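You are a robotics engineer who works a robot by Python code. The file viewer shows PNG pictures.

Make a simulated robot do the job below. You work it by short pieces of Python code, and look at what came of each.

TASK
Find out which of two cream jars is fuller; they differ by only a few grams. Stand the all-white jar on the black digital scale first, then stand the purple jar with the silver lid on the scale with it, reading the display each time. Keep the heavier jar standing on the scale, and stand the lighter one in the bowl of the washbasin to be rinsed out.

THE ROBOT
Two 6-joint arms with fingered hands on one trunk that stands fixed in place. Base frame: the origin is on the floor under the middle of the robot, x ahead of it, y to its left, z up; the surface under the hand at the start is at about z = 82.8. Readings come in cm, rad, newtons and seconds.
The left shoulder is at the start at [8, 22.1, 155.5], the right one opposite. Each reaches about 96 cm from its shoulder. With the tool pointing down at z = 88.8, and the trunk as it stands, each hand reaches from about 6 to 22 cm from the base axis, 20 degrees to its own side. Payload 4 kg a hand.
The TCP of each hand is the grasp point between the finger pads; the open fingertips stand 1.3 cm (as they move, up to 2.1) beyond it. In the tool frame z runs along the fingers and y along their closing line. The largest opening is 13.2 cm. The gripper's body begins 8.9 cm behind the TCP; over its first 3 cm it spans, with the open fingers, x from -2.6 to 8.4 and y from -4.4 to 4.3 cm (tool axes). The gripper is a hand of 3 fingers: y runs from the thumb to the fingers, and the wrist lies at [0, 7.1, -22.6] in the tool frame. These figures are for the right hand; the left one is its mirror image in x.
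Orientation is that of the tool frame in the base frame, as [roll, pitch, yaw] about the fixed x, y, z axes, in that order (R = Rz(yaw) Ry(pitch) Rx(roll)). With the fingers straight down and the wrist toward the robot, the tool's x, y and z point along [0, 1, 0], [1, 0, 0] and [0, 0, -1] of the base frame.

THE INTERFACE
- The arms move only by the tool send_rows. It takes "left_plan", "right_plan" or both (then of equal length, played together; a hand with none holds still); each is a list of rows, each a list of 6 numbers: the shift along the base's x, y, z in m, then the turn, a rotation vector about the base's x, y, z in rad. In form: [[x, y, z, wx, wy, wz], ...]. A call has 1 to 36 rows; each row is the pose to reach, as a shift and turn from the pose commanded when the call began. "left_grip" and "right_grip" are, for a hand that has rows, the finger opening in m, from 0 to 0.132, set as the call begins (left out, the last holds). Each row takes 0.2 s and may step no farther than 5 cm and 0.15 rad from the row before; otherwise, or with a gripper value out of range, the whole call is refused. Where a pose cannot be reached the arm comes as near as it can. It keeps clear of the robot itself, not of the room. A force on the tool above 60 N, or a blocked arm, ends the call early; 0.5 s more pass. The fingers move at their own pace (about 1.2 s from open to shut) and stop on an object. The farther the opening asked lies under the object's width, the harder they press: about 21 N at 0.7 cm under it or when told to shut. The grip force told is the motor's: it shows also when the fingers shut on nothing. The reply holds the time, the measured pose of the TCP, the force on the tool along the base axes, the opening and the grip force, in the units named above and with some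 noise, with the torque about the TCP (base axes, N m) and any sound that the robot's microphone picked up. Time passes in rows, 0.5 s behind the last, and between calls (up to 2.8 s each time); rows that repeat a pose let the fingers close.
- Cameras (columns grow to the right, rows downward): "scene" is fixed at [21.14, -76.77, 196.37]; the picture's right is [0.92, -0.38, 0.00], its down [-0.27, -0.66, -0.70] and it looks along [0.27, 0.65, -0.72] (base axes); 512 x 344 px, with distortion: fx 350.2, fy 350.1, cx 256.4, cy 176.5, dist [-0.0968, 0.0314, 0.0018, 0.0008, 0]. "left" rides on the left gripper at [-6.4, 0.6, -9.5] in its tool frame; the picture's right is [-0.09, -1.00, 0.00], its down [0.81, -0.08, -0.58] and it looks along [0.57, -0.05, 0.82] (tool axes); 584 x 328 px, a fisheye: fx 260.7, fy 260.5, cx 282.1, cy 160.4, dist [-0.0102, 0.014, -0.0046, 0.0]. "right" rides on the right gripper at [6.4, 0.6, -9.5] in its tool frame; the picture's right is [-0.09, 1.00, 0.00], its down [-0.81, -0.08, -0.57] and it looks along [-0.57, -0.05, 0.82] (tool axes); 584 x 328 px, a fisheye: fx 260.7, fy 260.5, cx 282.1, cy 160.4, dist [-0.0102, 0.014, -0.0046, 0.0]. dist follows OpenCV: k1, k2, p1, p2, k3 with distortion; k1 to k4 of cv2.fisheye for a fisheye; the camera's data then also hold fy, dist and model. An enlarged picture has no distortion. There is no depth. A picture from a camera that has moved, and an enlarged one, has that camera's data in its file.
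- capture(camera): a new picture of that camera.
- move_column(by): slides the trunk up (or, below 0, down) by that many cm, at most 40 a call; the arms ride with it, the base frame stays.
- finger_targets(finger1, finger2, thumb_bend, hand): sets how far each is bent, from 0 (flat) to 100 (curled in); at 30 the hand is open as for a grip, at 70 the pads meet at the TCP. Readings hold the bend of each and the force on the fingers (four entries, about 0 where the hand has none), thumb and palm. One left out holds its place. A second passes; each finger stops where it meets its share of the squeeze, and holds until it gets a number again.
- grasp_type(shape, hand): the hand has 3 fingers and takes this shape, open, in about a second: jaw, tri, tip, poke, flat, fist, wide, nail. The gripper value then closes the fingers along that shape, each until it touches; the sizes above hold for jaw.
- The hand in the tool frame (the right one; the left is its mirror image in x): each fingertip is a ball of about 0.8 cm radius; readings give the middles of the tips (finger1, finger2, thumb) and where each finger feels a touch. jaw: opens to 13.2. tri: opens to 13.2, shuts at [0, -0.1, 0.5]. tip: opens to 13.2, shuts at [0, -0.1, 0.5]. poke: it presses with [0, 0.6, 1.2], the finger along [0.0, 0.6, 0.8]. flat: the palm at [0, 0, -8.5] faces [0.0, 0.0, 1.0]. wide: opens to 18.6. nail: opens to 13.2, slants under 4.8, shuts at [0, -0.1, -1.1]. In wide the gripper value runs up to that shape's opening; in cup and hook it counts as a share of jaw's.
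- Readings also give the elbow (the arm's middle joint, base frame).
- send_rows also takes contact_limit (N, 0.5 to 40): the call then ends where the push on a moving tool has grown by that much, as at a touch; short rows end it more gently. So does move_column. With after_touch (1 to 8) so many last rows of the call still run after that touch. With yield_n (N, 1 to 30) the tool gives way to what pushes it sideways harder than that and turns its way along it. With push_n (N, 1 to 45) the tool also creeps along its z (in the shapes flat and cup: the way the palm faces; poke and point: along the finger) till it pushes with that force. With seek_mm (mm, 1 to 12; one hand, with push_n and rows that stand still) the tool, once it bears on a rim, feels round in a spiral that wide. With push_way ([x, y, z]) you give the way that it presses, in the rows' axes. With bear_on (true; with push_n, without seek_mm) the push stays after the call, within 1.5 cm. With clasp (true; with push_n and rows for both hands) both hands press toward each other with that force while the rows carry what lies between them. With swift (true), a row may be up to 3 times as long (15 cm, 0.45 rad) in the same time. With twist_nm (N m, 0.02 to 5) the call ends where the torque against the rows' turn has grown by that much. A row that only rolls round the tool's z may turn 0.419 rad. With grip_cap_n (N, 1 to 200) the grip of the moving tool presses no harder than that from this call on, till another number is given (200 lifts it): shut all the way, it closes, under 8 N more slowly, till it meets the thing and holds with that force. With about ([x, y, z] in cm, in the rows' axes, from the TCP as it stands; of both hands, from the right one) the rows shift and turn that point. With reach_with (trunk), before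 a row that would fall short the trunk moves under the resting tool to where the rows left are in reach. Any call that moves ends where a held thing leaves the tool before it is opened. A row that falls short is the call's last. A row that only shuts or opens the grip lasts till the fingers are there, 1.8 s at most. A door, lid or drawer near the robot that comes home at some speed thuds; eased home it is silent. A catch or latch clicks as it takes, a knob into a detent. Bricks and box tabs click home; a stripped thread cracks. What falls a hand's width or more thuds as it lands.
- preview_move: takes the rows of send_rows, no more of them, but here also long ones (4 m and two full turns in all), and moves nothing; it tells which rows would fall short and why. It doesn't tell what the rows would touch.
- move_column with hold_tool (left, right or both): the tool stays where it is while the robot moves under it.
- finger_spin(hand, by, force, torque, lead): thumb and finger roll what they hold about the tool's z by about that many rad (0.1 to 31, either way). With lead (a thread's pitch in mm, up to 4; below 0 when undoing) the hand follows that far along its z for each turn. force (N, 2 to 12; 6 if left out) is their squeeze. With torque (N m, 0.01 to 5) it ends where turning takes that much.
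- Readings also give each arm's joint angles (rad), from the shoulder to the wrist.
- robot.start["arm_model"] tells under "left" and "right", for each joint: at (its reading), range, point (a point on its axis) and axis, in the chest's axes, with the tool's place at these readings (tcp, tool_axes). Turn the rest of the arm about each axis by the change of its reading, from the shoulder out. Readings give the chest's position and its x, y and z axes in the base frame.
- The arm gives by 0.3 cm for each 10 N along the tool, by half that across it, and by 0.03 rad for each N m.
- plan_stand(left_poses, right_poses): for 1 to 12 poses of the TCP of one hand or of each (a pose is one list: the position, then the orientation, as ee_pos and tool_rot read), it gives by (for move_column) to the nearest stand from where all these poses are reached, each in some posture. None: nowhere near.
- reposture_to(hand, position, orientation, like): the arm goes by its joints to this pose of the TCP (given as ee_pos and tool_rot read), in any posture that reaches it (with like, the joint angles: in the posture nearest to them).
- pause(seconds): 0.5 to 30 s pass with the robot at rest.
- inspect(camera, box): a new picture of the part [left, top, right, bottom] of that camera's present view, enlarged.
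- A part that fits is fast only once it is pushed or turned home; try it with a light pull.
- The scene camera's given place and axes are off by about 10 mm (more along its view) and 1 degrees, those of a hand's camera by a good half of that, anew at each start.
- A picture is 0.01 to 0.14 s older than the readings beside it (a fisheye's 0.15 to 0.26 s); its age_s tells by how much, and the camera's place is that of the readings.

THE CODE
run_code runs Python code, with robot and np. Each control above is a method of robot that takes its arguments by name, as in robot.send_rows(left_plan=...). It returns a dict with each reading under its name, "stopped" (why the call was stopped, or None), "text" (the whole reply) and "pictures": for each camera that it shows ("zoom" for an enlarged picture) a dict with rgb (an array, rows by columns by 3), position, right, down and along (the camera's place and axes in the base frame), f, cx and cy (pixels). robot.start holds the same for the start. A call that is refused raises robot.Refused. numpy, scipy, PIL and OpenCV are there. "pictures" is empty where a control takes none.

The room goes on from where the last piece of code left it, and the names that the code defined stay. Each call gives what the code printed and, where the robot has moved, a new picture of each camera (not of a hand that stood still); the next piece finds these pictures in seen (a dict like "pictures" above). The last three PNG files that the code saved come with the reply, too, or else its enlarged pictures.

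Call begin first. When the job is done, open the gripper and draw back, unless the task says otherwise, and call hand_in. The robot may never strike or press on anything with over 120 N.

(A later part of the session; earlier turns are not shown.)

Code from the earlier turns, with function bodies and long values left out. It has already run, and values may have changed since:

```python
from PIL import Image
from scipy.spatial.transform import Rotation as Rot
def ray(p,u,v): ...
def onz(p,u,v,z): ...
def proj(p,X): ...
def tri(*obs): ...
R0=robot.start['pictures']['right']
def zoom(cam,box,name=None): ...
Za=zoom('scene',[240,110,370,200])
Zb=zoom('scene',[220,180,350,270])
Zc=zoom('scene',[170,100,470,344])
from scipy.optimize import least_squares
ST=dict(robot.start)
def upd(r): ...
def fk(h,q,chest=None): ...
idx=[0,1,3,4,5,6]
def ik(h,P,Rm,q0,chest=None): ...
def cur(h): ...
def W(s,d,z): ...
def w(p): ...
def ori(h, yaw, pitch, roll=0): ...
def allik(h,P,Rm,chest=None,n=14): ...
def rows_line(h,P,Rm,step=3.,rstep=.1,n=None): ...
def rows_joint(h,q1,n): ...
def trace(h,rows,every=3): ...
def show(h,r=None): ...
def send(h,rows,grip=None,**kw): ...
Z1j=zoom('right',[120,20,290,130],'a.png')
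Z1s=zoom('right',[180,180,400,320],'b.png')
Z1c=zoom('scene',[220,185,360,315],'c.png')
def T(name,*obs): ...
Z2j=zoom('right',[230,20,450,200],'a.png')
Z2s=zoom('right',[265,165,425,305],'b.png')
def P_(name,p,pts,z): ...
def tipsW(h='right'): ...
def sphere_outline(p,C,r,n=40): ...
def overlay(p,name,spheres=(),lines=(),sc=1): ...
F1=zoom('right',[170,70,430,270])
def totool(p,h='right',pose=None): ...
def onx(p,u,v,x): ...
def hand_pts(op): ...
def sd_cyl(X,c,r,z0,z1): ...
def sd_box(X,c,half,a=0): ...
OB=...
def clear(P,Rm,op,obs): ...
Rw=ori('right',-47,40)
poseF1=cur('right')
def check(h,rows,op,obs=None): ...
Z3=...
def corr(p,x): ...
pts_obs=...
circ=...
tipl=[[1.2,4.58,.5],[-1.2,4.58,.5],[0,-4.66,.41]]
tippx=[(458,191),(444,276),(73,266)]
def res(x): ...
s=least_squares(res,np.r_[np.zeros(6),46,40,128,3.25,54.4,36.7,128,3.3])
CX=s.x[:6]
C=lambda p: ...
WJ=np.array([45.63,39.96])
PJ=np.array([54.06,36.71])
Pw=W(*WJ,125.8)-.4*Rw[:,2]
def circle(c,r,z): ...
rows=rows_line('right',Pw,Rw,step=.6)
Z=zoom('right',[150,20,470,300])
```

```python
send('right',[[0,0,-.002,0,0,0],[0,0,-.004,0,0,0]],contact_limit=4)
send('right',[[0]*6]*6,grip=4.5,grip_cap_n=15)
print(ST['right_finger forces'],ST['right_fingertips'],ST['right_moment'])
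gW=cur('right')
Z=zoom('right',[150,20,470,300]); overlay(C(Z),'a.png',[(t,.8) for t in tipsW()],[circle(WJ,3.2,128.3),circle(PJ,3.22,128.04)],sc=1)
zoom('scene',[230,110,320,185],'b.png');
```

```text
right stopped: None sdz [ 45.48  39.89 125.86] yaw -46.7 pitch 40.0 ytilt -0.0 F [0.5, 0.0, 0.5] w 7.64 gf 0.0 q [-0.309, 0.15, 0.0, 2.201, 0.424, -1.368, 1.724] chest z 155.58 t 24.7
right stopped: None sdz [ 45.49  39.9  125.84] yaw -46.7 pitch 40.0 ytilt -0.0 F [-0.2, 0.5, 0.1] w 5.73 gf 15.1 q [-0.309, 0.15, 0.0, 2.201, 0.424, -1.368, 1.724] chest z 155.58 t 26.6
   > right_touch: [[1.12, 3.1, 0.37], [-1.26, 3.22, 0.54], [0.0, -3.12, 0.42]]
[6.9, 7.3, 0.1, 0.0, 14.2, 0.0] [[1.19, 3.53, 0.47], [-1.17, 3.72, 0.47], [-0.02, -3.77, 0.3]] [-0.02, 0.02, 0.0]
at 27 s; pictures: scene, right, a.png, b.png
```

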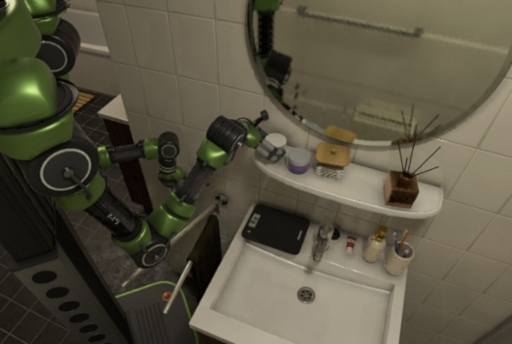

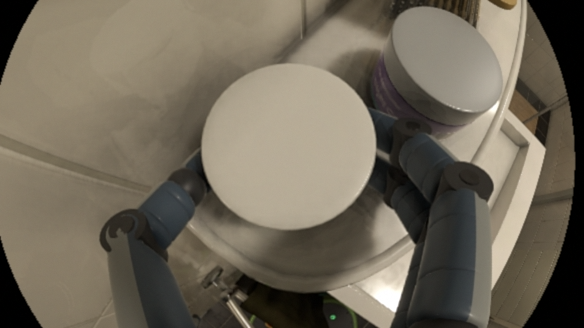

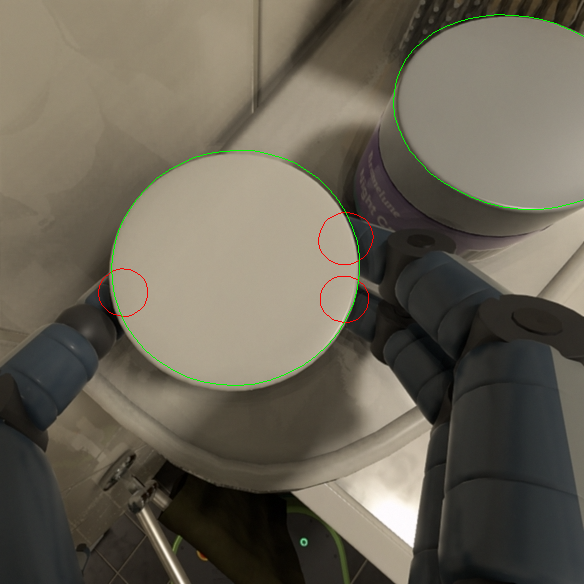

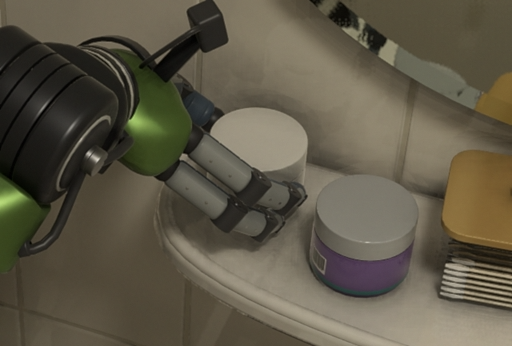

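```python
p,Rm=cur('right')
send('right',rows_line('right',p+[0,0,2.5],Rm,step=.6))
r=upd(robot.pause(seconds=0.6)); print(ST['right_wrist_force'],ST['right_finger forces'])
Z=zoom('right',[150,20,470,300],'a.png')
rows=rows_line('right',W(43,21,128),ori('right',-30,40),step=1.5); trace('right',rows); check('right',rows,6)
```

```text
right stopped: None sdz [ 45.47  40.01 128.19] yaw -46.6 pitch 40.0 ytilt -0.1 F [0.0, 0.0, -2.2] w 5.73 gf 14.8 q [-0.311, 0.197, 0.0, 2.229, 0.417, -1.433, 1.756] chest z 155.58 t 28.0
   > right_touch: [[1.03, 3.12, 0.38], [-1.23, 3.19, 0.46], [-0.04, -3.1, 0.42]]
[0.4, 1.6, -1.4] [6.8, 7.4, 0.1, 0.0, 14.1, 0.1]
0 e0.00 [-0.28  0.17  2.26  0.46 -1.45  1.73] tcp [ 45.28  38.56 128.17] wr [ 37.95  21.38 142.66] el [ 25.96  -0.83 119.28]
3 e0.00 [-0.19  0.08  2.38  0.59 -1.53  1.65] tcp [ 44.71  34.17 128.12] wr [ 38.54  16.54 142.62] el [ 24.97  -3.95 118.55]
6 e0.00 [-0.07 -0.    2.47  0.73 -1.61  1.57] tcp [ 44.14  29.78 128.08] wr [ 39.16  11.78 142.58] el [ 23.62  -6.75 118.11]
9 e0.00 [ 0.07 -0.07  2.55  0.89 -1.71  1.49] tcp [ 43.57  25.39 128.04] wr [ 39.81   7.1  142.54] el [ 21.93  -8.98 117.93]
11 e0.85 [ 0.19 -0.1   2.57  1.01 -1.78  1.42] tcp [ 43.19  22.46 128.01] wr [ 41.09   4.36 142.14] el [ 21.11  -9.7  117.92]
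12 e1.34 [ 0.25 -0.11  2.57  1.08 -1.83  1.38] tcp [ 43.  21. 128.] wr [ 41.85   2.95 141.89] el [ 20.76  -9.91 117.92]
min clearance {'white': -1.0, 'purple': 1.39, 'box': 9.4, 'shelf': 2.87, 'wall': 2.66, 'mirror': 2.37}
at 29 s; pictures: scene, right, a.png
```

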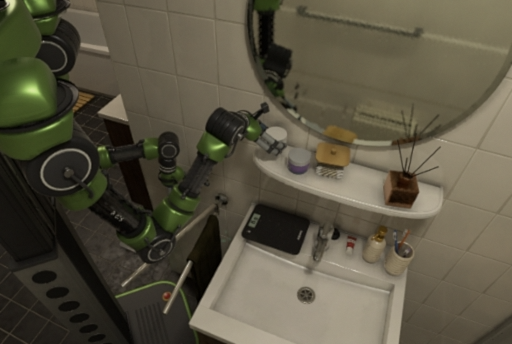

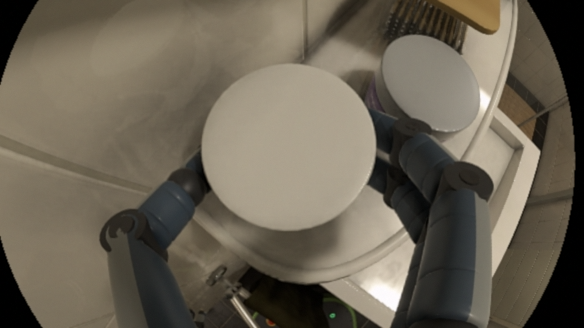

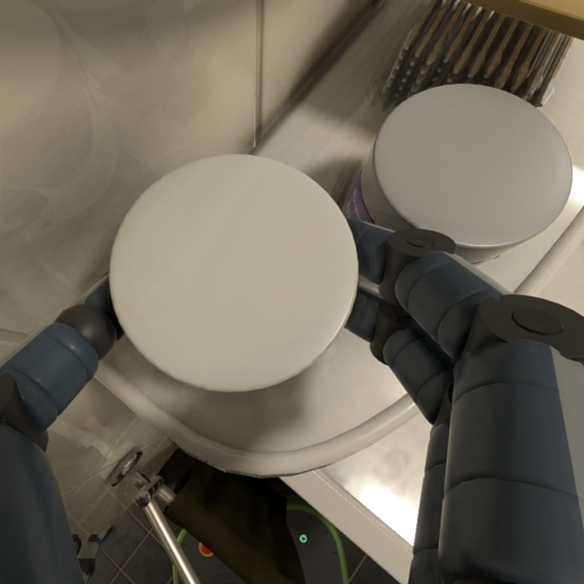

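```python
KN={k:tri(*[(C(p),u,v) for p,u,v in o])[0] for k,o in pts_obs.items()}
so=[(Za,143,118,W(*WJ,128.3)),(Za,231,176,W(*PJ,128.04)),(Za,95,110,KN['rail']),(Z1c,298,290,KN['drain']),(Z1c,278,131,KN['hex']),(Zb,141,146,KN['0']),(Za,191,217,KN['bar'])]
def rs(x): return np.r_[x[:3]/1.,x[3:]/.02,np.concatenate([(proj(corr(p,x),X)-[u,v])/p['f']/.002 for p,u,v,X in so])]
s=least_squares(rs,np.zeros(6)); SX=s.x; print(SX[:3],np.degrees(SX[3:]),s.fun.round(1))
CS=lambda p:corr(p,SX)
T('spout',(C(Z1s),467,226),(CS(Z1c),323,198))
T('lever tip',(C(Z1s),438,121),(CS(Z1c),343,135))
T('tap top',(C(Z1s),392,80),(CS(Z1c),350,103))
print('tap base',w(onz(C(Z2s),450,172,89.5)),w(onz(C(Z1s),375,170,89.5)))
T('basin inner corner',(C(Z2s),116,349),(C(Z1s),145,372))
P_('rim',CS(Zc),[(72,312),(160,146),(372,250)],89)
OB['tap']=lambda X:sd_box(X,[67.5,31,96],[3,10,8]); OB['scale']=lambda X:sd_box(X,[49.7,36.3,90],[11,8.3,1.3])
del OB['white']
rows=rows_line('right',W(45,23.5,127.5),ori('right',-28,40),step=1.2); trace('right',rows,4)
if check('right',rows,6)>1: send('right',rows)
```

```text
[0.21 0.25 0.22] [ 0.07  1.44 -0.32] [ 0.2  0.3  0.2  0.1  1.3 -0.3  0.1  0.5  0.3 -0.2 -0.2  0.6  0.2  1.2
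 -0.7 -1.4  0.9 -0.8 -0.4 -0.1]
spout [67.24 24.57 97.32] [0.12, 0.12]
lever tip [ 67.29  29.74 103.85] [0.05, 0.05]
tap top [ 66.84  35.4  103.05] [0.03, 0.03]
tap base [66.95 36.31 89.5 ] [66.44 36.43 89.5 ]
basin inner corner [40.74 28.5  86.25] [0.13, 0.13]
rim [[37.5, -7.2, 89.0], [36.9, 44.5, 89.0], [97.8, 34.6, 89.0]]
0 e0.00 [-0.28  0.17  2.25  0.47 -1.45  1.72] tcp [ 45.44  38.84 128.13] wr [ 38.12  21.66 142.63] el [ 26.08  -0.63 119.34]
4 e0.00 [-0.16  0.09  2.36  0.64 -1.54  1.62] tcp [ 45.3   34.12 127.94] wr [ 39.61  16.33 142.44] el [ 25.27  -3.9  118.59]
8 e0.00 [-0.01  0.01  2.44  0.82 -1.65  1.51] tcp [ 45.17  29.4  127.74] wr [ 41.15  11.16 142.24] el [ 24.14  -6.58 118.16]
12 e0.00 [ 0.17 -0.04  2.5   1.01 -1.78  1.4 ] tcp [ 45.03  24.68 127.55] wr [ 42.72   6.15 142.05] el [ 22.9   -8.39 117.98]
13 e0.00 [ 0.21 -0.06  2.51  1.06 -1.82  1.38] tcp [ 45.   23.5 127.5] wr [ 43.12   4.92 142.  ] el [ 22.62  -8.7  117.96]
min clearance {'purple': 1.23, 'box': 9.19, 'shelf': 2.64, 'wall': 2.38, 'mirror': 2.15, 'tap': 26.81, 'scale': 34.42}
right stopped: None sdz [ 44.9   23.36 127.56] yaw -28.1 pitch 39.8 ytilt 0.1 F [-0.3, 0.3, -1.7] w 5.73 gf 14.1 q [0.208, -0.061, 0.0, 2.527, 1.058, -1.824, 1.386] chest z 155.55 t 31.9
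   > right_touch: [[1.13, 3.13, 0.44], [-1.25, 3.2, 0.5], [0.01, -3.07, 0.41]]
at 32 s; pictures: scene, right
```

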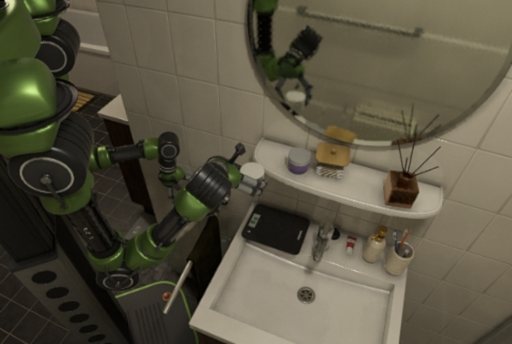

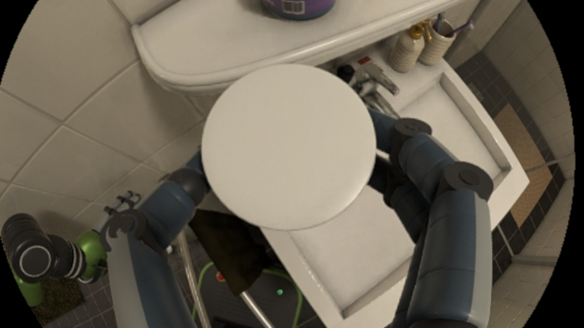

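```python
P_('deck edge',C(Z2s),[(402,257),(500,243)],89.2); P_('deck edge',C(Z1s),[(355,238),(470,192)],89.2)
P_('scale',C(Z2s),[(55,122),(330,80),(405,297),(80,345),(123,259)],91.3)
Rs=ori('right',-22,40)
rows=rows_line('right',W(47,23,101),Rs,step=2); trace('right',rows,5)
if check('right',rows,6)>1.5:
    send('right',rows)
    rows=rows_line('right',W(47.6,38.7,97),Rs,step=1.5); trace('right',rows,5)
    if check('right',rows,6)>1.5: send('right',rows)
zoom('scene',[225,180,345,270],'a.png');
```

```text
deck edge [[61.4, 31.0, 89.2], [68.3, 30.9, 89.2]]
deck edge [[61.4, 31.0, 89.2], [73.3, 30.8, 89.2]]
scale [[38.7, 44.4, 91.3], [60.3, 44.4, 91.3], [59.8, 27.9, 91.3], [38.3, 28.0, 91.3], [42.1, 33.1, 91.3]]
0 e0.00 [ 0.21 -0.1   2.48  1.05 -1.79  1.31] tcp [ 45.05  23.34 125.66] wr [ 43.26   4.72 140.13] el [ 21.37  -9.76 117.88]
5 e0.00 [ 0.25 -0.22  2.27  1.04 -1.67  0.99] tcp [ 45.8   23.21 116.18] wr [ 44.73   4.55 130.66] el [ 17.39 -12.2  118.16]
10 e0.00 [ 0.28 -0.25  2.02  1.05 -1.59  0.71] tcp [ 46.55  23.08 106.69] wr [ 46.19   4.41 121.19] el [ 16.42 -12.59 118.3 ]
13 e0.00 [ 0.3  -0.23  1.83  1.05 -1.54  0.55] tcp [ 47.  23. 101.] wr [ 47.07   4.33 115.51] el [ 17.   -12.17 118.2 ]
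min clearance {'purple': 10.88, 'box': 14.82, 'shelf': 3.82, 'wall': 18.76, 'mirror': 18.36, 'tap': 12.27, 'scale': 9.12}
right stopped: None sdz [ 47.11  22.96 100.85] yaw -22.0 pitch 40.2 ytilt -0.1 F [0.9, -0.4, -2.0] w 5.71 gf 15.2 q [0.3, -0.236, 0.0, 1.836, 1.054, -1.539, 0.546] chest z 155.55 t 35.1
   > right_touch: [[1.06, 2.93, 0.47], [-1.22, 3.12, 0.47], [-0.01, -3.22, 0.42]]
0 e0.00 [ 0.26 -0.21  1.8   1.05 -1.5   0.56] tcp [ 47.16  24.39 100.5 ] wr [ 47.23   5.75 115.04] el [ 17.83 -11.87 118.1 ]
5 e0.00 [ 0.08 -0.09  1.63  1.05 -1.33  0.61] tcp [47.38 31.55 98.75] wr [ 47.45  12.89 113.27] el [ 21.69  -9.45 117.89]
10 e0.00 [-0.05  0.06  1.42  1.05 -1.18  0.62] tcp [47.6 38.7 97. ] wr [ 47.67  20.03 111.51] el [ 25.34  -5.22 118.39]
min clearance {'purple': 12.21, 'box': 15.77, 'shelf': 7.65, 'wall': 3.72, 'mirror': 23.33, 'tap': 11.65, 'scale': 3.66}
right stopped: None sdz [47.47 38.56 97.11] yaw -22.1 pitch 39.9 ytilt 0.4 F [-0.1, 0.8, -1.8] w 5.71 gf 15.5 q [-0.051, 0.051, 0.0, 1.44, 1.044, -1.182, 0.62] chest z 155.46 t 37.8
   > right_touch: [[1.14, 3.05, 0.38], [-1.19, 3.09, 0.5], [-0.08, -3.23, 0.42]]
at 38 s; pictures: scene, right, a.png
```

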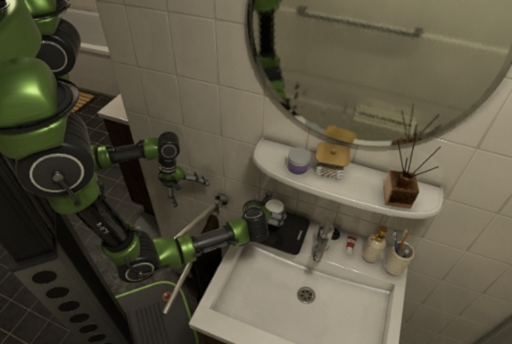

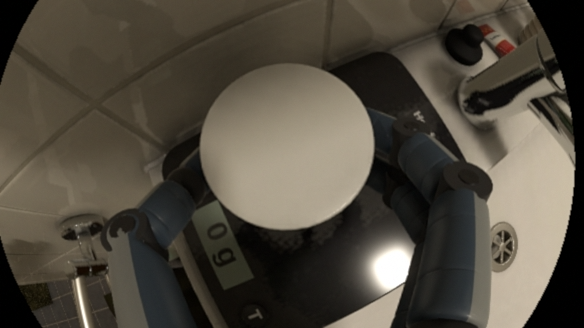

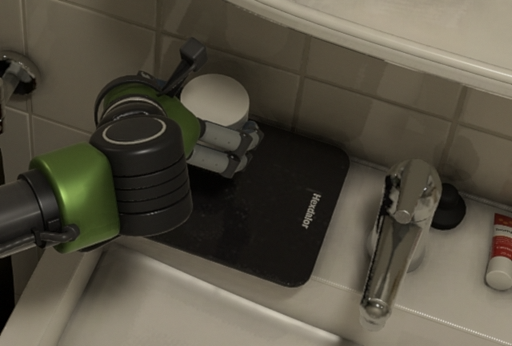

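```python
send('right',[[0,0,-.004*k,0,0,0] for k in range(1,6)],contact_limit=3)
r=send('right',[[0,0,-.001*k,0,0,0] for k in range(1,17)],contact_limit=2.5)
r=upd(robot.pause(seconds=0.6)); show('right')
zoom('right',[150,130,350,328],'a.png');
```

```text
right stopped: None sdz [47.47 38.52 95.3 ] yaw -22.0 pitch 39.9 ytilt 0.3 F [0.5, 1.0, -1.4] w 5.71 gf 15.1 q [-0.051, 0.061, 0.0, 1.368, 1.066, -1.154, 0.564] chest z 155.46 t 39.2
   > right_touch: [[1.15, 2.93, 0.39], [-1.2, 3.08, 0.46], [-0.01, -3.19, 0.4]]
right stopped: None sdz [47.65 38.72 93.59] yaw -22.0 pitch 40.0 ytilt 0.3 F [-0.5, 0.2, -1.6] w 5.71 gf 15.5 q [-0.049, 0.075, 0.0, 1.306, 1.086, -1.133, 0.515] chest z 155.46 t 42.8
   > right_touch: [[1.08, 3.06, 0.45], [-1.22, 3.04, 0.47], [-0.02, -3.19, 0.42]]
right stopped: None sdz [47.66 38.72 93.6 ] yaw -22.0 pitch 40.0 ytilt 0.3 F [-0.1, -0.2, -2.1] w 5.71 gf 15.1 q [-0.049, 0.075, 0.0, 1.306, 1.086, -1.133, 0.515] chest z 155.46 t 43.4
at 43 s; pictures: scene, right, a.png
```

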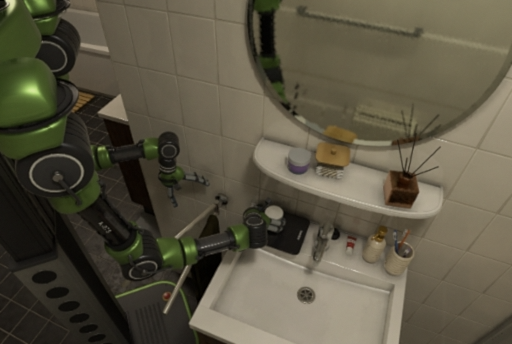

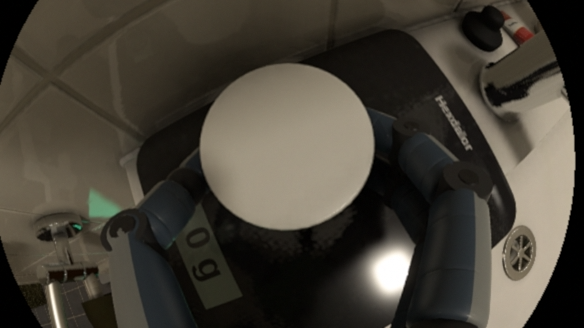

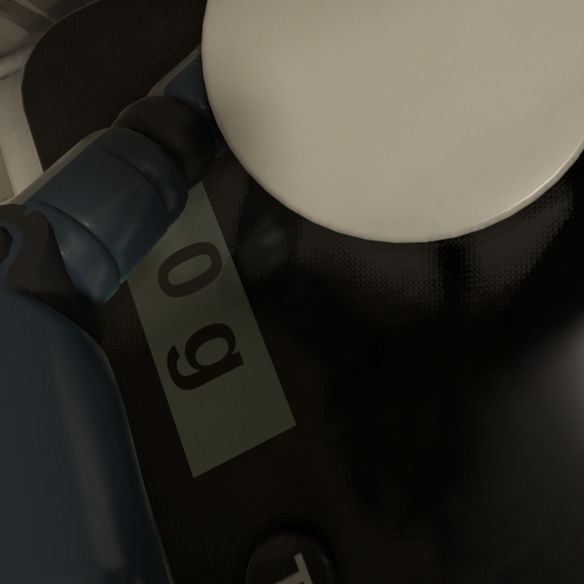

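```python
Z=zoom('right',[150,130,350,328])
T('0',(C(Z),190,268),(C(Z2s),100,207),(C(Z1s),112,254))
T('disp corner',(C(Z),296,425),(C(Z2s),123,259),(C(Z1s),133,290))
r=send('right',[[0,0,-.001*k,0,0,0] for k in range(1,13)],contact_limit=2.5)
r=upd(robot.pause(seconds=0.6)); show('right')
zoom('right',[150,130,350,328],'a.png');
```

```text
0 [40.97 37.37 90.84] [0.09, 0.16, 0.17]
disp corner [42.02 33.39 90.83] [0.08, 0.14, 0.07]
right stopped: stopped in row 5 (right hand): the force on the tool changed by as much as was asked; the commanded pose now lies on the row's line, as far along as the tool got sdz [47.58 38.86 93.39] yaw -22.0 pitch 40.0 ytilt 0.2 F [0.8, 0.4, 0.5] w 5.71 gf 15.4 q [-0.051, 0.08, 0.0, 1.292, 1.089, -1.127, 0.508] chest z 155.46 t 44.8
   > right_touch: [[1.08, 3.02, 0.42], [-1.15, 3.23, 0.48], [-0.02, -3.17, 0.44]]
   > stopped in row 5 (right hand): the force on the tool changed by as much as was asked; the commanded pose now lies on the row's line, as far along as the tool got
right stopped: None sdz [47.56 38.86 93.39] yaw -22.0 pitch 40.0 ytilt 0.3 F [-0.9, -0.4, 0.2] w 5.71 gf 14.8 q [-0.051, 0.08, 0.0, 1.292, 1.091, -1.127, 0.508] chest z 155.46 t 45.4
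at 45 s; pictures: scene, a.png
```

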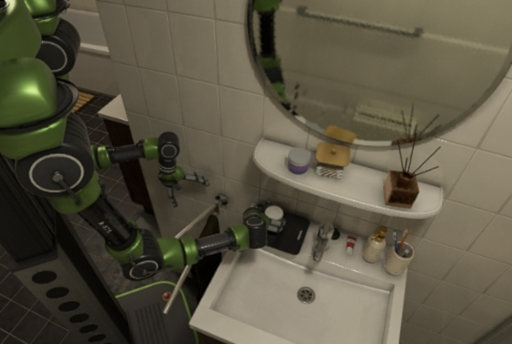

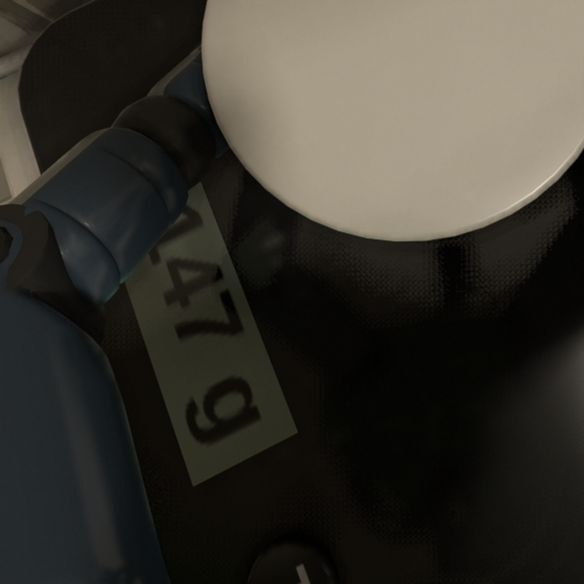

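```python
pWs=cur('right')
send('right',[[0]*6]*5,grip=8.2)
p,Rm=cur('right')
send('right',rows_line('right',p-10*Rm[:,2],Rm,step=1.2))
upd(robot.pause(seconds=2.5))
def zoom_at(cam,X,half,name=None):
    p=robot.capture(camera=cam)['pictures'][cam]; p=C(p) if cam=='right' else CS(p)
    u,v=proj(p,X); H,Wd=p['rgb'].shape[:2]
    return zoom(cam,[int(max(0,u-half)),int(max(0,v-half)),int(min(Wd,u+half)),int(min(H,v+half))],name)
DISP=W(41,36.3,90.8)
z=zoom_at('right',DISP,50); Image.fromarray(z['rgb']).rotate(70,expand=True).save('a.png')
Z4=zoom_at('right',W(47.7,39,95),90,'b.png')
```

```text
right stopped: None sdz [47.56 38.86 93.4 ] yaw -22.0 pitch 39.9 ytilt 0.3 F [0.5, 0.2, -0.5] w 8.18 gf 0.1 q [-0.051, 0.079, 0.0, 1.293, 1.089, -1.126, 0.508] chest z 155.46 t 47.4
right stopped: None sdz [44.7  31.56 99.93] yaw -22.1 pitch 40.0 ytilt 0.4 F [0.3, 0.5, 0.6] w 8.18 gf 0.0 q [0.031, -0.148, 0.0, 1.731, 1.028, -1.302, 0.661] chest z 155.49 t 49.7
at 52 s; pictures: scene, right, a.png, b.png
```

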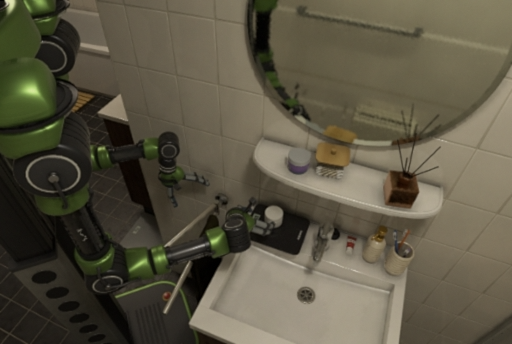

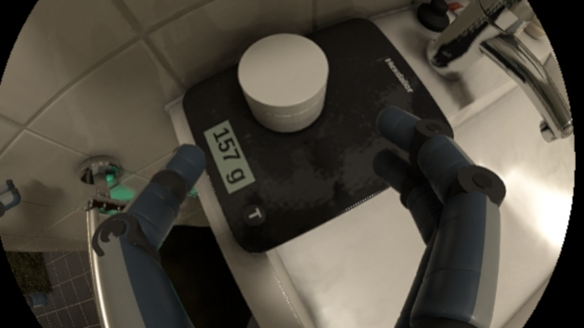

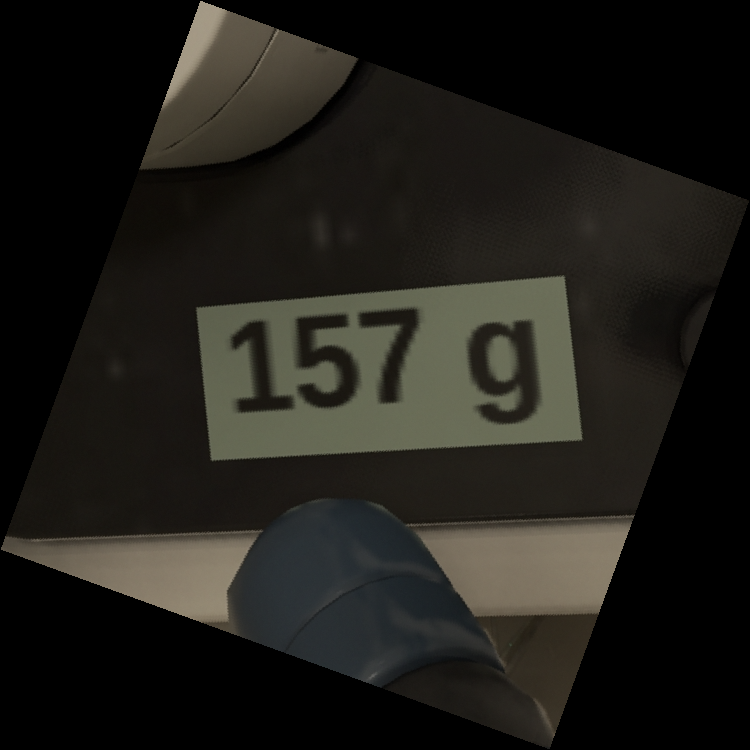

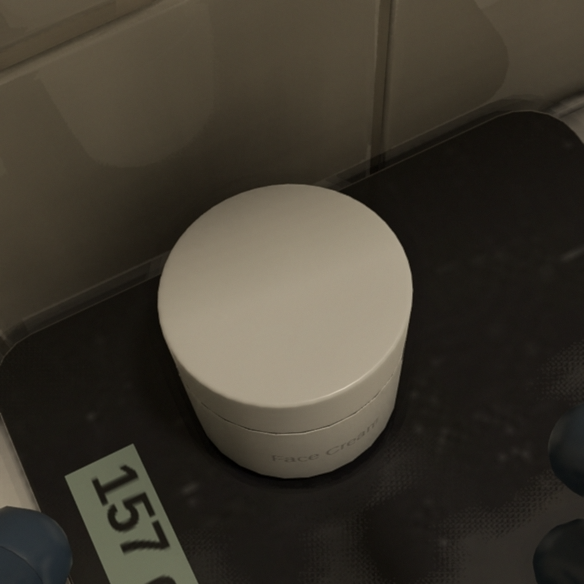

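```python
def fitc(p,pts,z):
    X=np.array([w(onz(p,u,v,z))[:2] for u,v in pts]); s=least_squares(lambda c:np.hypot(*(X-c[:2]).T)-c[2],np.r_[X.mean(0),3.2]); return s.x
cw=fitc(C(Z4),[(159,298),(412,290),(290,184),(285,407)],95.85); print('white on scale',cw)
WS=cw[:2]; OB['whiteS']=lambda X:sd_cyl(X,WS,3.2,90.4,95.9); OB['scale']=lambda X:sd_box(X,[49.4,36.3,89.5],[11,8.3,1.1])
upd(robot.pause(seconds=2))
z=zoom_at('right',DISP,50); Image.fromarray(z['rgb']).rotate(70,expand=True).resize((375,375)).save('a.png')
def go(P,Rm,op,mincl=1.5,grip=None,step=2.,obs=None,**kw):
    rows=rows_line('right',P,Rm,step=step,rstep=.07)
    p0,Ra=cur('right'); q=np.array(ST['right_joint angles']); em=0
    for r_ in rows:
        q,e=ik('right',p0+100*np.array(r_[:3]),Rot.from_rotvec(r_[3:]).as_matrix()@Ra,q); em=max(em,e)
    c=check('right',rows,op,obs)
    assert em<.3,('reach',em); assert c>mincl,('clear',c)
    return send('right',rows,grip=grip,**kw)
go(W(46,23,103),Rs,8.2,grip=7.6)
go(W(47,24,130),ori('right',-30,36),7.6,step=2.5)
Rp=ori('right',-56,40); Pp=W(*PJ,125.5)-.4*Rp[:,2]
print(clear(Pp,Rp,7.6,OB.keys()))
go(Pp-8*Rp[:,2],Rp,7.6)
upd(robot.pause(seconds=.5))
Z5=zoom('right',[150,20,470,300]); overlay(C(Z5),'b.png',[(t,.8) for t in tipsW()],[circle(PJ,3.22,128.04),circle(PJ,3.1,122.9)],sc=2)
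```

```text
white on scale [47.49 38.83  3.2 ]
min clearance {'purple': 13.0, 'box': 18.04, 'shelf': 7.08, 'wall': 12.16, 'mirror': 24.3, 'tap': 12.72, 'scale': 7.93, 'whiteS': 7.0}
right stopped: None sdz [ 45.98  22.89 102.84] yaw -22.2 pitch 39.6 ytilt -0.0 F [0.0, 0.1, -0.3] w 7.53 gf 0.1 q [0.288, -0.267, 0.0, 1.918, 1.058, -1.55, 0.593] chest z 155.49 t 56.1
min clearance {'purple': 10.31, 'box': 13.38, 'shelf': 3.0, 'wall': 17.55, 'mirror': 15.88, 'tap': 13.08, 'scale': 13.87, 'whiteS': 13.91}
right stopped: None sdz [ 46.87  24.01 130.3 ] yaw -29.8 pitch 36.4 ytilt -0.4 F [-0.1, -0.2, -0.6] w 7.53 gf 0.0 q [0.229, -0.002, 0.0, 2.524, 1.073, -1.794, 1.41] chest z 155.49 t 59.3
{'purple': 0.58, 'box': 1.67, 'shelf': 0.52, 'wall': 3.63, 'mirror': 4.48, 'tap': 21.39, 'scale': 33.12, 'whiteS': 28.76}
min clearance {'purple': 4.26, 'box': 7.88, 'shelf': 5.72, 'wall': 7.06, 'mirror': 5.44, 'tap': 27.8, 'scale': 38.01, 'whiteS': 33.71}
right stopped: None sdz [ 48.91  33.25 130.7 ] yaw -56.4 pitch 40.0 ytilt 0.6 F [0.9, -0.1, -0.6] w 7.53 gf 0.0 q [-0.218, 0.162, 0.0, 2.386, 0.347, -1.539, 1.836] chest z 155.47 t 61.1
at 62 s; pictures: scene, right, a.png, b.png
```

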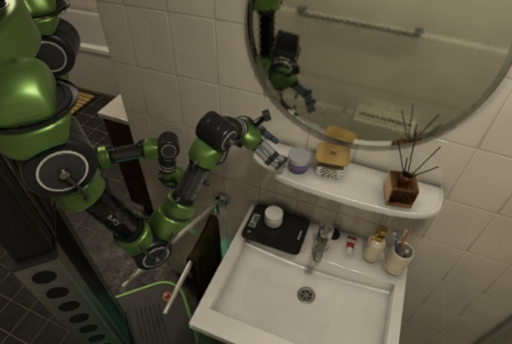

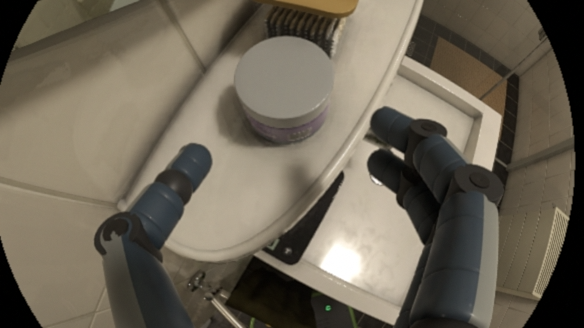

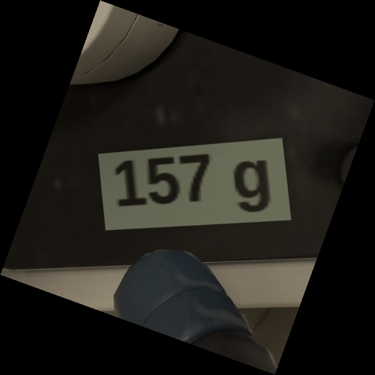

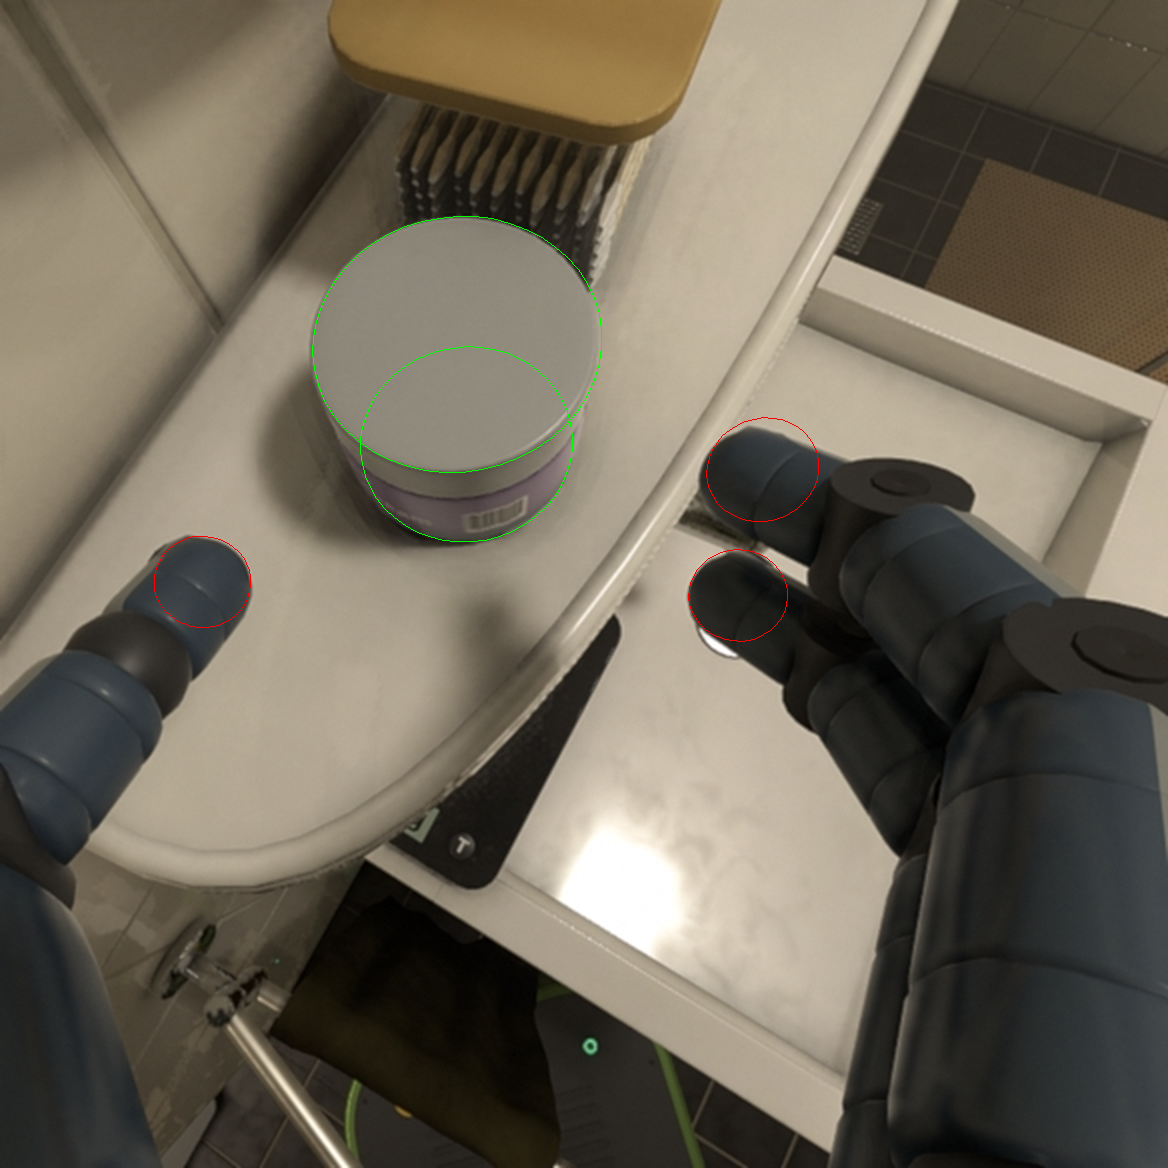

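```python
Pp=W(*PJ,125.55)-.35*Rp[:,2]
go(Pp-3*Rp[:,2],Rp,7.9,mincl=.5,grip=7.9,step=1,contact_limit=4)
go(Pp,Rp,7.9,mincl=.3,step=.5,contact_limit=4)
upd(robot.pause(seconds=.5))
print(ST['right_finger forces'], [w(t) for t in tipsW()])
Z=zoom('right',[150,20,470,300]); overlay(C(Z),'a.png',[(t,.8) for t in tipsW()],[circle(PJ,3.22,128.04)],sc=1)
zoom('scene',[250,115,340,190],'b.png');
```

```text
min clearance {'purple': 0.95, 'box': 3.88, 'shelf': 2.46, 'wall': 4.77, 'mirror': 4.46, 'tap': 23.88, 'scale': 35.06, 'whiteS': 30.57}
right stopped: None sdz [ 51.67  35.27 127.77] yaw -55.8 pitch 39.9 ytilt 0.0 F [-0.3, 0.4, 0.1] w 7.85 gf 0.1 q [-0.18, 0.168, 0.0, 2.255, 0.391, -1.422, 1.772] chest z 155.43 t 63.9
min clearance {'purple': 0.67, 'box': 1.6, 'shelf': 0.53, 'wall': 3.49, 'mirror': 4.33, 'tap': 21.36, 'scale': 33.13, 'whiteS': 28.78}
right stopped: None sdz [ 53.91  36.48 125.84] yaw -55.9 pitch 39.9 ytilt 0.1 F [0.2, -0.1, 0.1] w 7.85 gf 0.2 q [-0.148, 0.18, 0.0, 2.161, 0.422, -1.356, 1.717] chest z 155.43 t 66.1
[0.1, 0.0, 0.1, 0.1, 0.0, 0.0] [array([ 57.57,  33.28, 126.44]), array([ 56.26,  32.37, 124.61]), array([ 51.46,  40.6 , 125.54])]
at 67 s; pictures: scene, right, a.png, b.png
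```

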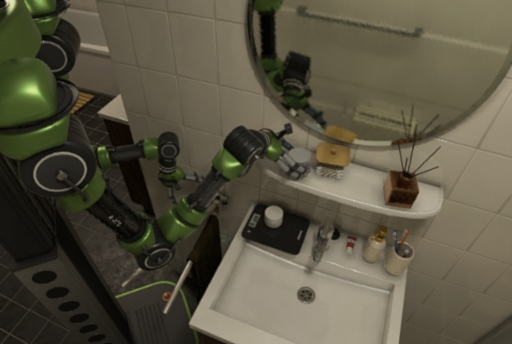

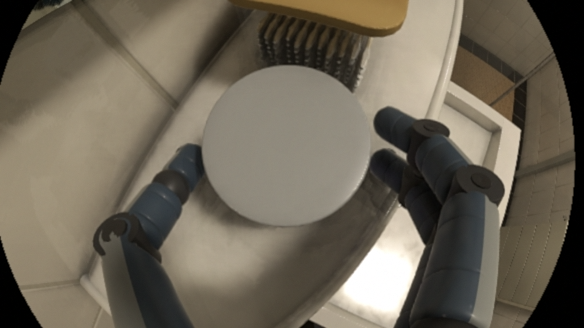

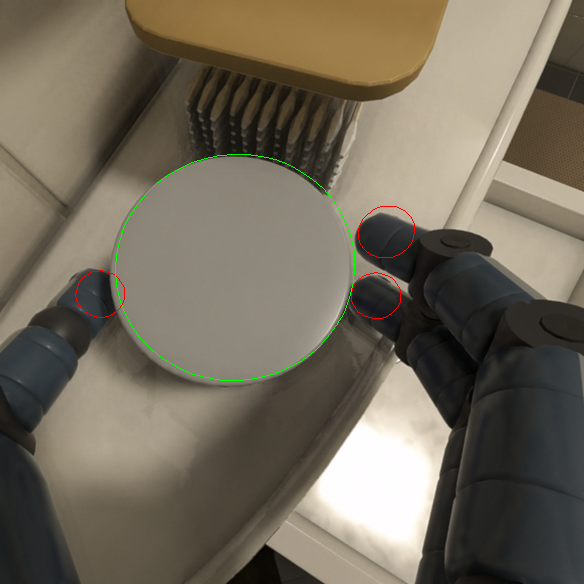

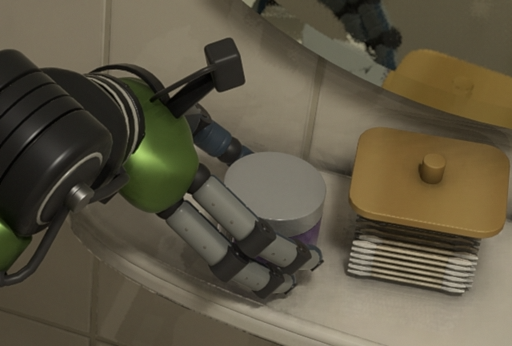

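```python
p,Rm=cur('right')
send('right',rows_line('right',p-.1*Rm[:,1],Rm,n=2))
send('right',[[0]*6]*7,grip=4.5,grip_cap_n=15)
print(ST['right_finger forces'],ST['right_fingertips'])
gP=cur('right'); p,Rm=gP
send('right',rows_line('right',p+W(-.4,-.3,2.6),Rm,step=.6))
upd(robot.pause(seconds=.6)); print(ST['right_wrist_force'],ST['right_finger forces'])
zoom('scene',[250,115,340,190],'b.png');
```

```text
right stopped: None sdz [ 53.91  36.53 125.84] yaw -55.9 pitch 39.9 ytilt 0.1 F [0.1, 0.7, -0.6] w 7.85 gf 0.1 q [-0.15, 0.182, 0.0, 2.159, 0.421, -1.354, 1.719] chest z 155.43 t 67.0
right stopped: None sdz [ 53.93  36.53 125.82] yaw -55.8 pitch 40.0 ytilt 0.0 F [-0.5, -0.4, 0.1] w 5.71 gf 15.1 q [-0.15, 0.182, 0.0, 2.159, 0.421, -1.356, 1.719] chest z 155.43 t 69.2
   > right_touch: [[1.2, 3.08, 0.45], [-1.12, 3.15, 0.63], [-0.04, -3.07, 0.46]]
[6.9, 8.1, 0.0, 0.0, 14.8, 0.0] [[1.17, 3.65, 0.5], [-1.18, 3.78, 0.43], [0.05, -3.72, 0.36]]
right stopped: None sdz [ 53.62  36.23 128.35] yaw -56.0 pitch 39.9 ytilt 0.1 F [0.6, 0.3, -2.1] w 5.7 gf 14.6 q [-0.15, 0.215, 0.0, 2.204, 0.415, -1.426, 1.751] chest z 155.43 t 70.6
   > right_touch: [[1.18, 3.12, 0.38], [-1.11, 3.14, 0.65], [0.02, -3.16, 0.4]]
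[-0.2, -0.5, -1.7] [6.8, 7.9, 0.0, 0.0, 14.6, 0.0]
at 71 s; pictures: scene, right, b.png
```

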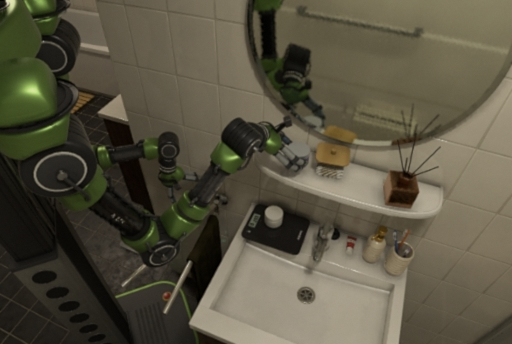

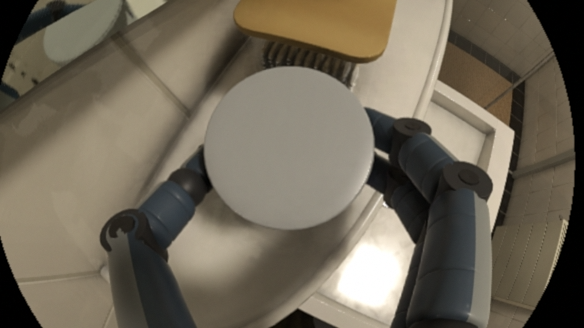

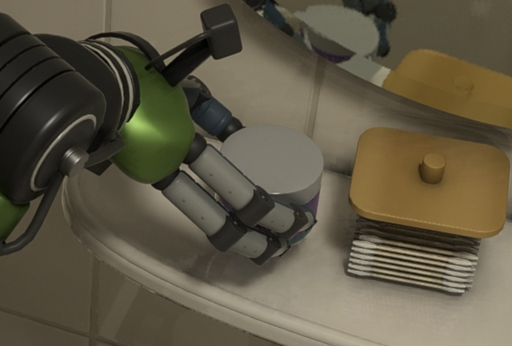

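```python
del OB['purple']
PS=np.array([55.4,34.2])
OB['purpleS']=lambda X:sd_cyl(X,PS,3.22,90.4,95.65)
for yaw in(0,-5,-10,-15):
    Rm=ori('right',yaw,40); q,e=ik('right',W(*PS,93.4),Rm,[0,0,0,1.3,1.1,-1.3,.5]); print('purple',yaw,clear(W(*PS,93.4),Rm,7.8,['whiteS','tap','shelf']),q[idx],round(e,2))
for yaw in(-45,-55,-60):
    Rm=ori('right',yaw,40); q,e=ik('right',W(*WS,93.4),Rm,[0,0,0,1.3,1.1,-1.3,.5]); print('white',yaw,clear(W(*WS,93.4),Rm,7.6,['purpleS','wall','shelf']),q[idx],round(e,2))
del OB['purpleS']
go(W(48,23,128),ori('right',-32,40),6,step=1.2)
Rs2=ori('right',-6,40)
go(W(51,22,106),ori('right',-15,40),6,step=2)
go(W(54,28,98.5),Rs2,6,step=1.5)
```

```text
purple 0 {'whiteS': 1.33, 'tap': 0.03, 'shelf': 12.38} [ 0.22  0.39  0.86  1.   -1.63  0.09] 0.0
purple -5 {'whiteS': 1.04, 'tap': 1.05, 'shelf': 12.77} [ 0.22  0.33  0.96  1.03 -1.57  0.17] 0.0
purple -10 {'whiteS': 0.8, 'tap': 2.21, 'shelf': 13.08} [ 0.21  0.27  1.03  1.06 -1.5   0.24] 0.0
purple -15 {'whiteS': 0.62, 'tap': 3.18, 'shelf': 13.29} [ 0.19  0.23  1.1   1.08 -1.42  0.3 ] 0.0
white -45 {'purpleS': 0.35, 'wall': 1.84, 'shelf': 9.39} [-0.23 -0.    1.39  0.95 -0.64  0.91] 0.0
white -55 {'purpleS': 0.57, 'wall': 1.38, 'shelf': 8.7} [-0.32 -0.    1.39  0.7  -0.45  1.25] 0.0
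white -60 {'purpleS': 0.75, 'wall': 1.19, 'shelf': 8.49} [-0.36  0.    1.38  0.48 -0.38  1.52] 0.0
min clearance {'box': 2.86, 'shelf': 3.04, 'wall': 5.78, 'mirror': 4.63, 'tap': 24.14, 'scale': 35.57, 'whiteS': 31.2}
right stopped: None sdz [ 47.83  23.02 127.93] yaw -32.0 pitch 40.0 ytilt -0.4 F [-0.3, -0.5, -1.2] w 5.7 gf 14.7 q [0.243, -0.019, 0.0, 2.492, 1.037, -1.805, 1.412] chest z 155.43 t 74.1
   > right_touch: [[1.2, 3.15, 0.34], [-1.1, 3.2, 0.64], [0.05, -3.04, 0.38]]
min clearance {'box': 13.33, 'shelf': 4.21, 'wall': 18.99, 'mirror': 18.39, 'tap': 8.94, 'scale': 14.98, 'whiteS': 14.9}
right stopped: None sdz [ 51.15  22.17 106.03] yaw -14.8 pitch 40.4 ytilt -0.1 F [-0.6, -0.5, -1.5] w 5.71 gf 14.7 q [0.4, -0.091, 0.0, 1.854, 1.079, -1.817, 0.581] chest z 155.47 t 77.6
   > right_touch: [[1.11, 3.03, 0.39], [-1.12, 3.04, 0.39], [-0.04, -3.22, 0.41]]
min clearance {'box': 14.47, 'shelf': 8.53, 'wall': 15.42, 'mirror': 26.26, 'tap': 4.05, 'scale': 5.91, 'whiteS': 6.78}
right stopped: None sdz [54.09 28.04 98.41] yaw -6.3 pitch 40.0 ytilt 0.2 F [0.6, -0.5, -2.0] w 5.71 gf 15.2 q [0.316, 0.129, 0.0, 1.382, 1.03, -1.747, 0.316] chest z 155.47 t 79.5
   > right_touch: [[1.16, 2.99, 0.37], [-1.12, 3.15, 0.48], [0.03, -3.24, 0.46]]
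at 79 s; pictures: scene, right
```

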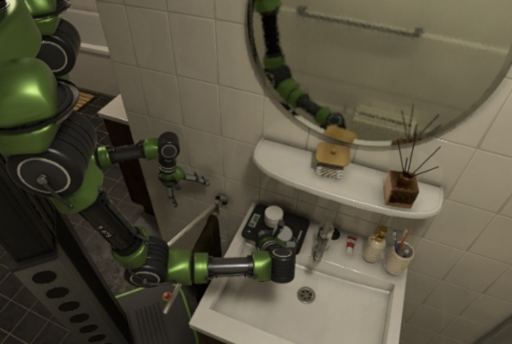

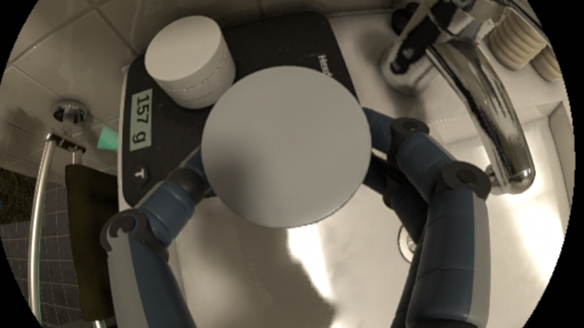

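```python
PS=np.array([55.6,34.0]); Rs2=ori('right',-10,40)
go(W(*PS,95.5),Rs2,6,mincl=1,step=1,contact_limit=5)
Z=zoom('right',[100,0,560,300],'b.png')
r=send('right',[[0,0,-.003*k,0,0,0] for k in range(1,6)],contact_limit=3)
if not r['stopped']:
    r=send('right',[[0,0,-.001*k,0,0,0] for k in range(1,13)],contact_limit=2.5)
upd(robot.pause(seconds=.6)); show('right')
zoom('scene',[235,190,345,275],'a.png');
```

```text
min clearance {'box': 14.15, 'shelf': 9.83, 'wall': 9.16, 'mirror': 26.46, 'tap': 2.72, 'scale': 2.86, 'whiteS': 1.83}
right stopped: None sdz [55.42 33.98 95.65] yaw -9.5 pitch 40.1 ytilt -0.2 F [0.4, 0.2, -1.9] w 5.77 gf 14.9 q [0.209, 0.244, 0.0, 1.143, 1.054, -1.546, 0.3] chest z 155.47 t 82.7
   > right_touch: [[1.22, 3.06, 0.39], [-1.08, 3.11, 0.46], [0.0, -3.19, 0.37]]
right stopped: None sdz [55.44 33.89 94.09] yaw -9.5 pitch 40.0 ytilt -0.3 F [0.4, 0.3, -1.5] w 5.77 gf 15.2 q [0.211, 0.258, 0.0, 1.082, 1.056, -1.524, 0.258] chest z 155.47 t 84.0
   > right_touch: [[1.21, 2.96, 0.4], [-1.05, 3.12, 0.51], [-0.04, -3.21, 0.32]]
right stopped: stopped in row 10 (right hand): the force on the tool changed by as much as was asked; the commanded pose now lies on the row's line, as far along as the tool got sdz [55.47 33.95 93.4 ] yaw -9.2 pitch 40.0 ytilt -0.4 F [-0.6, -0.5, 0.6] w 5.77 gf 14.8 q [0.211, 0.272, 0.0, 1.038, 1.058, -1.51, 0.236] chest z 155.47 t 86.5
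   > right_touch: [[1.19, 2.99, 0.42], [-1.14, 3.17, 0.51], [0.02, -3.18, 0.37]]
   > stopped in row 10 (right hand): the force on the tool changed by as much as was asked; the commanded pose now lies on the row's line, as far along as the tool got
right stopped: None sdz [55.46 33.95 93.4 ] yaw -9.2 pitch 40.0 ytilt -0.4 F [0.3, 0.2, 0.9] w 5.77 gf 14.9 q [0.211, 0.272, 0.0, 1.038, 1.058, -1.51, 0.236] chest z 155.47 t 87.1
at 87 s; pictures: scene, right, b.png, a.png
```

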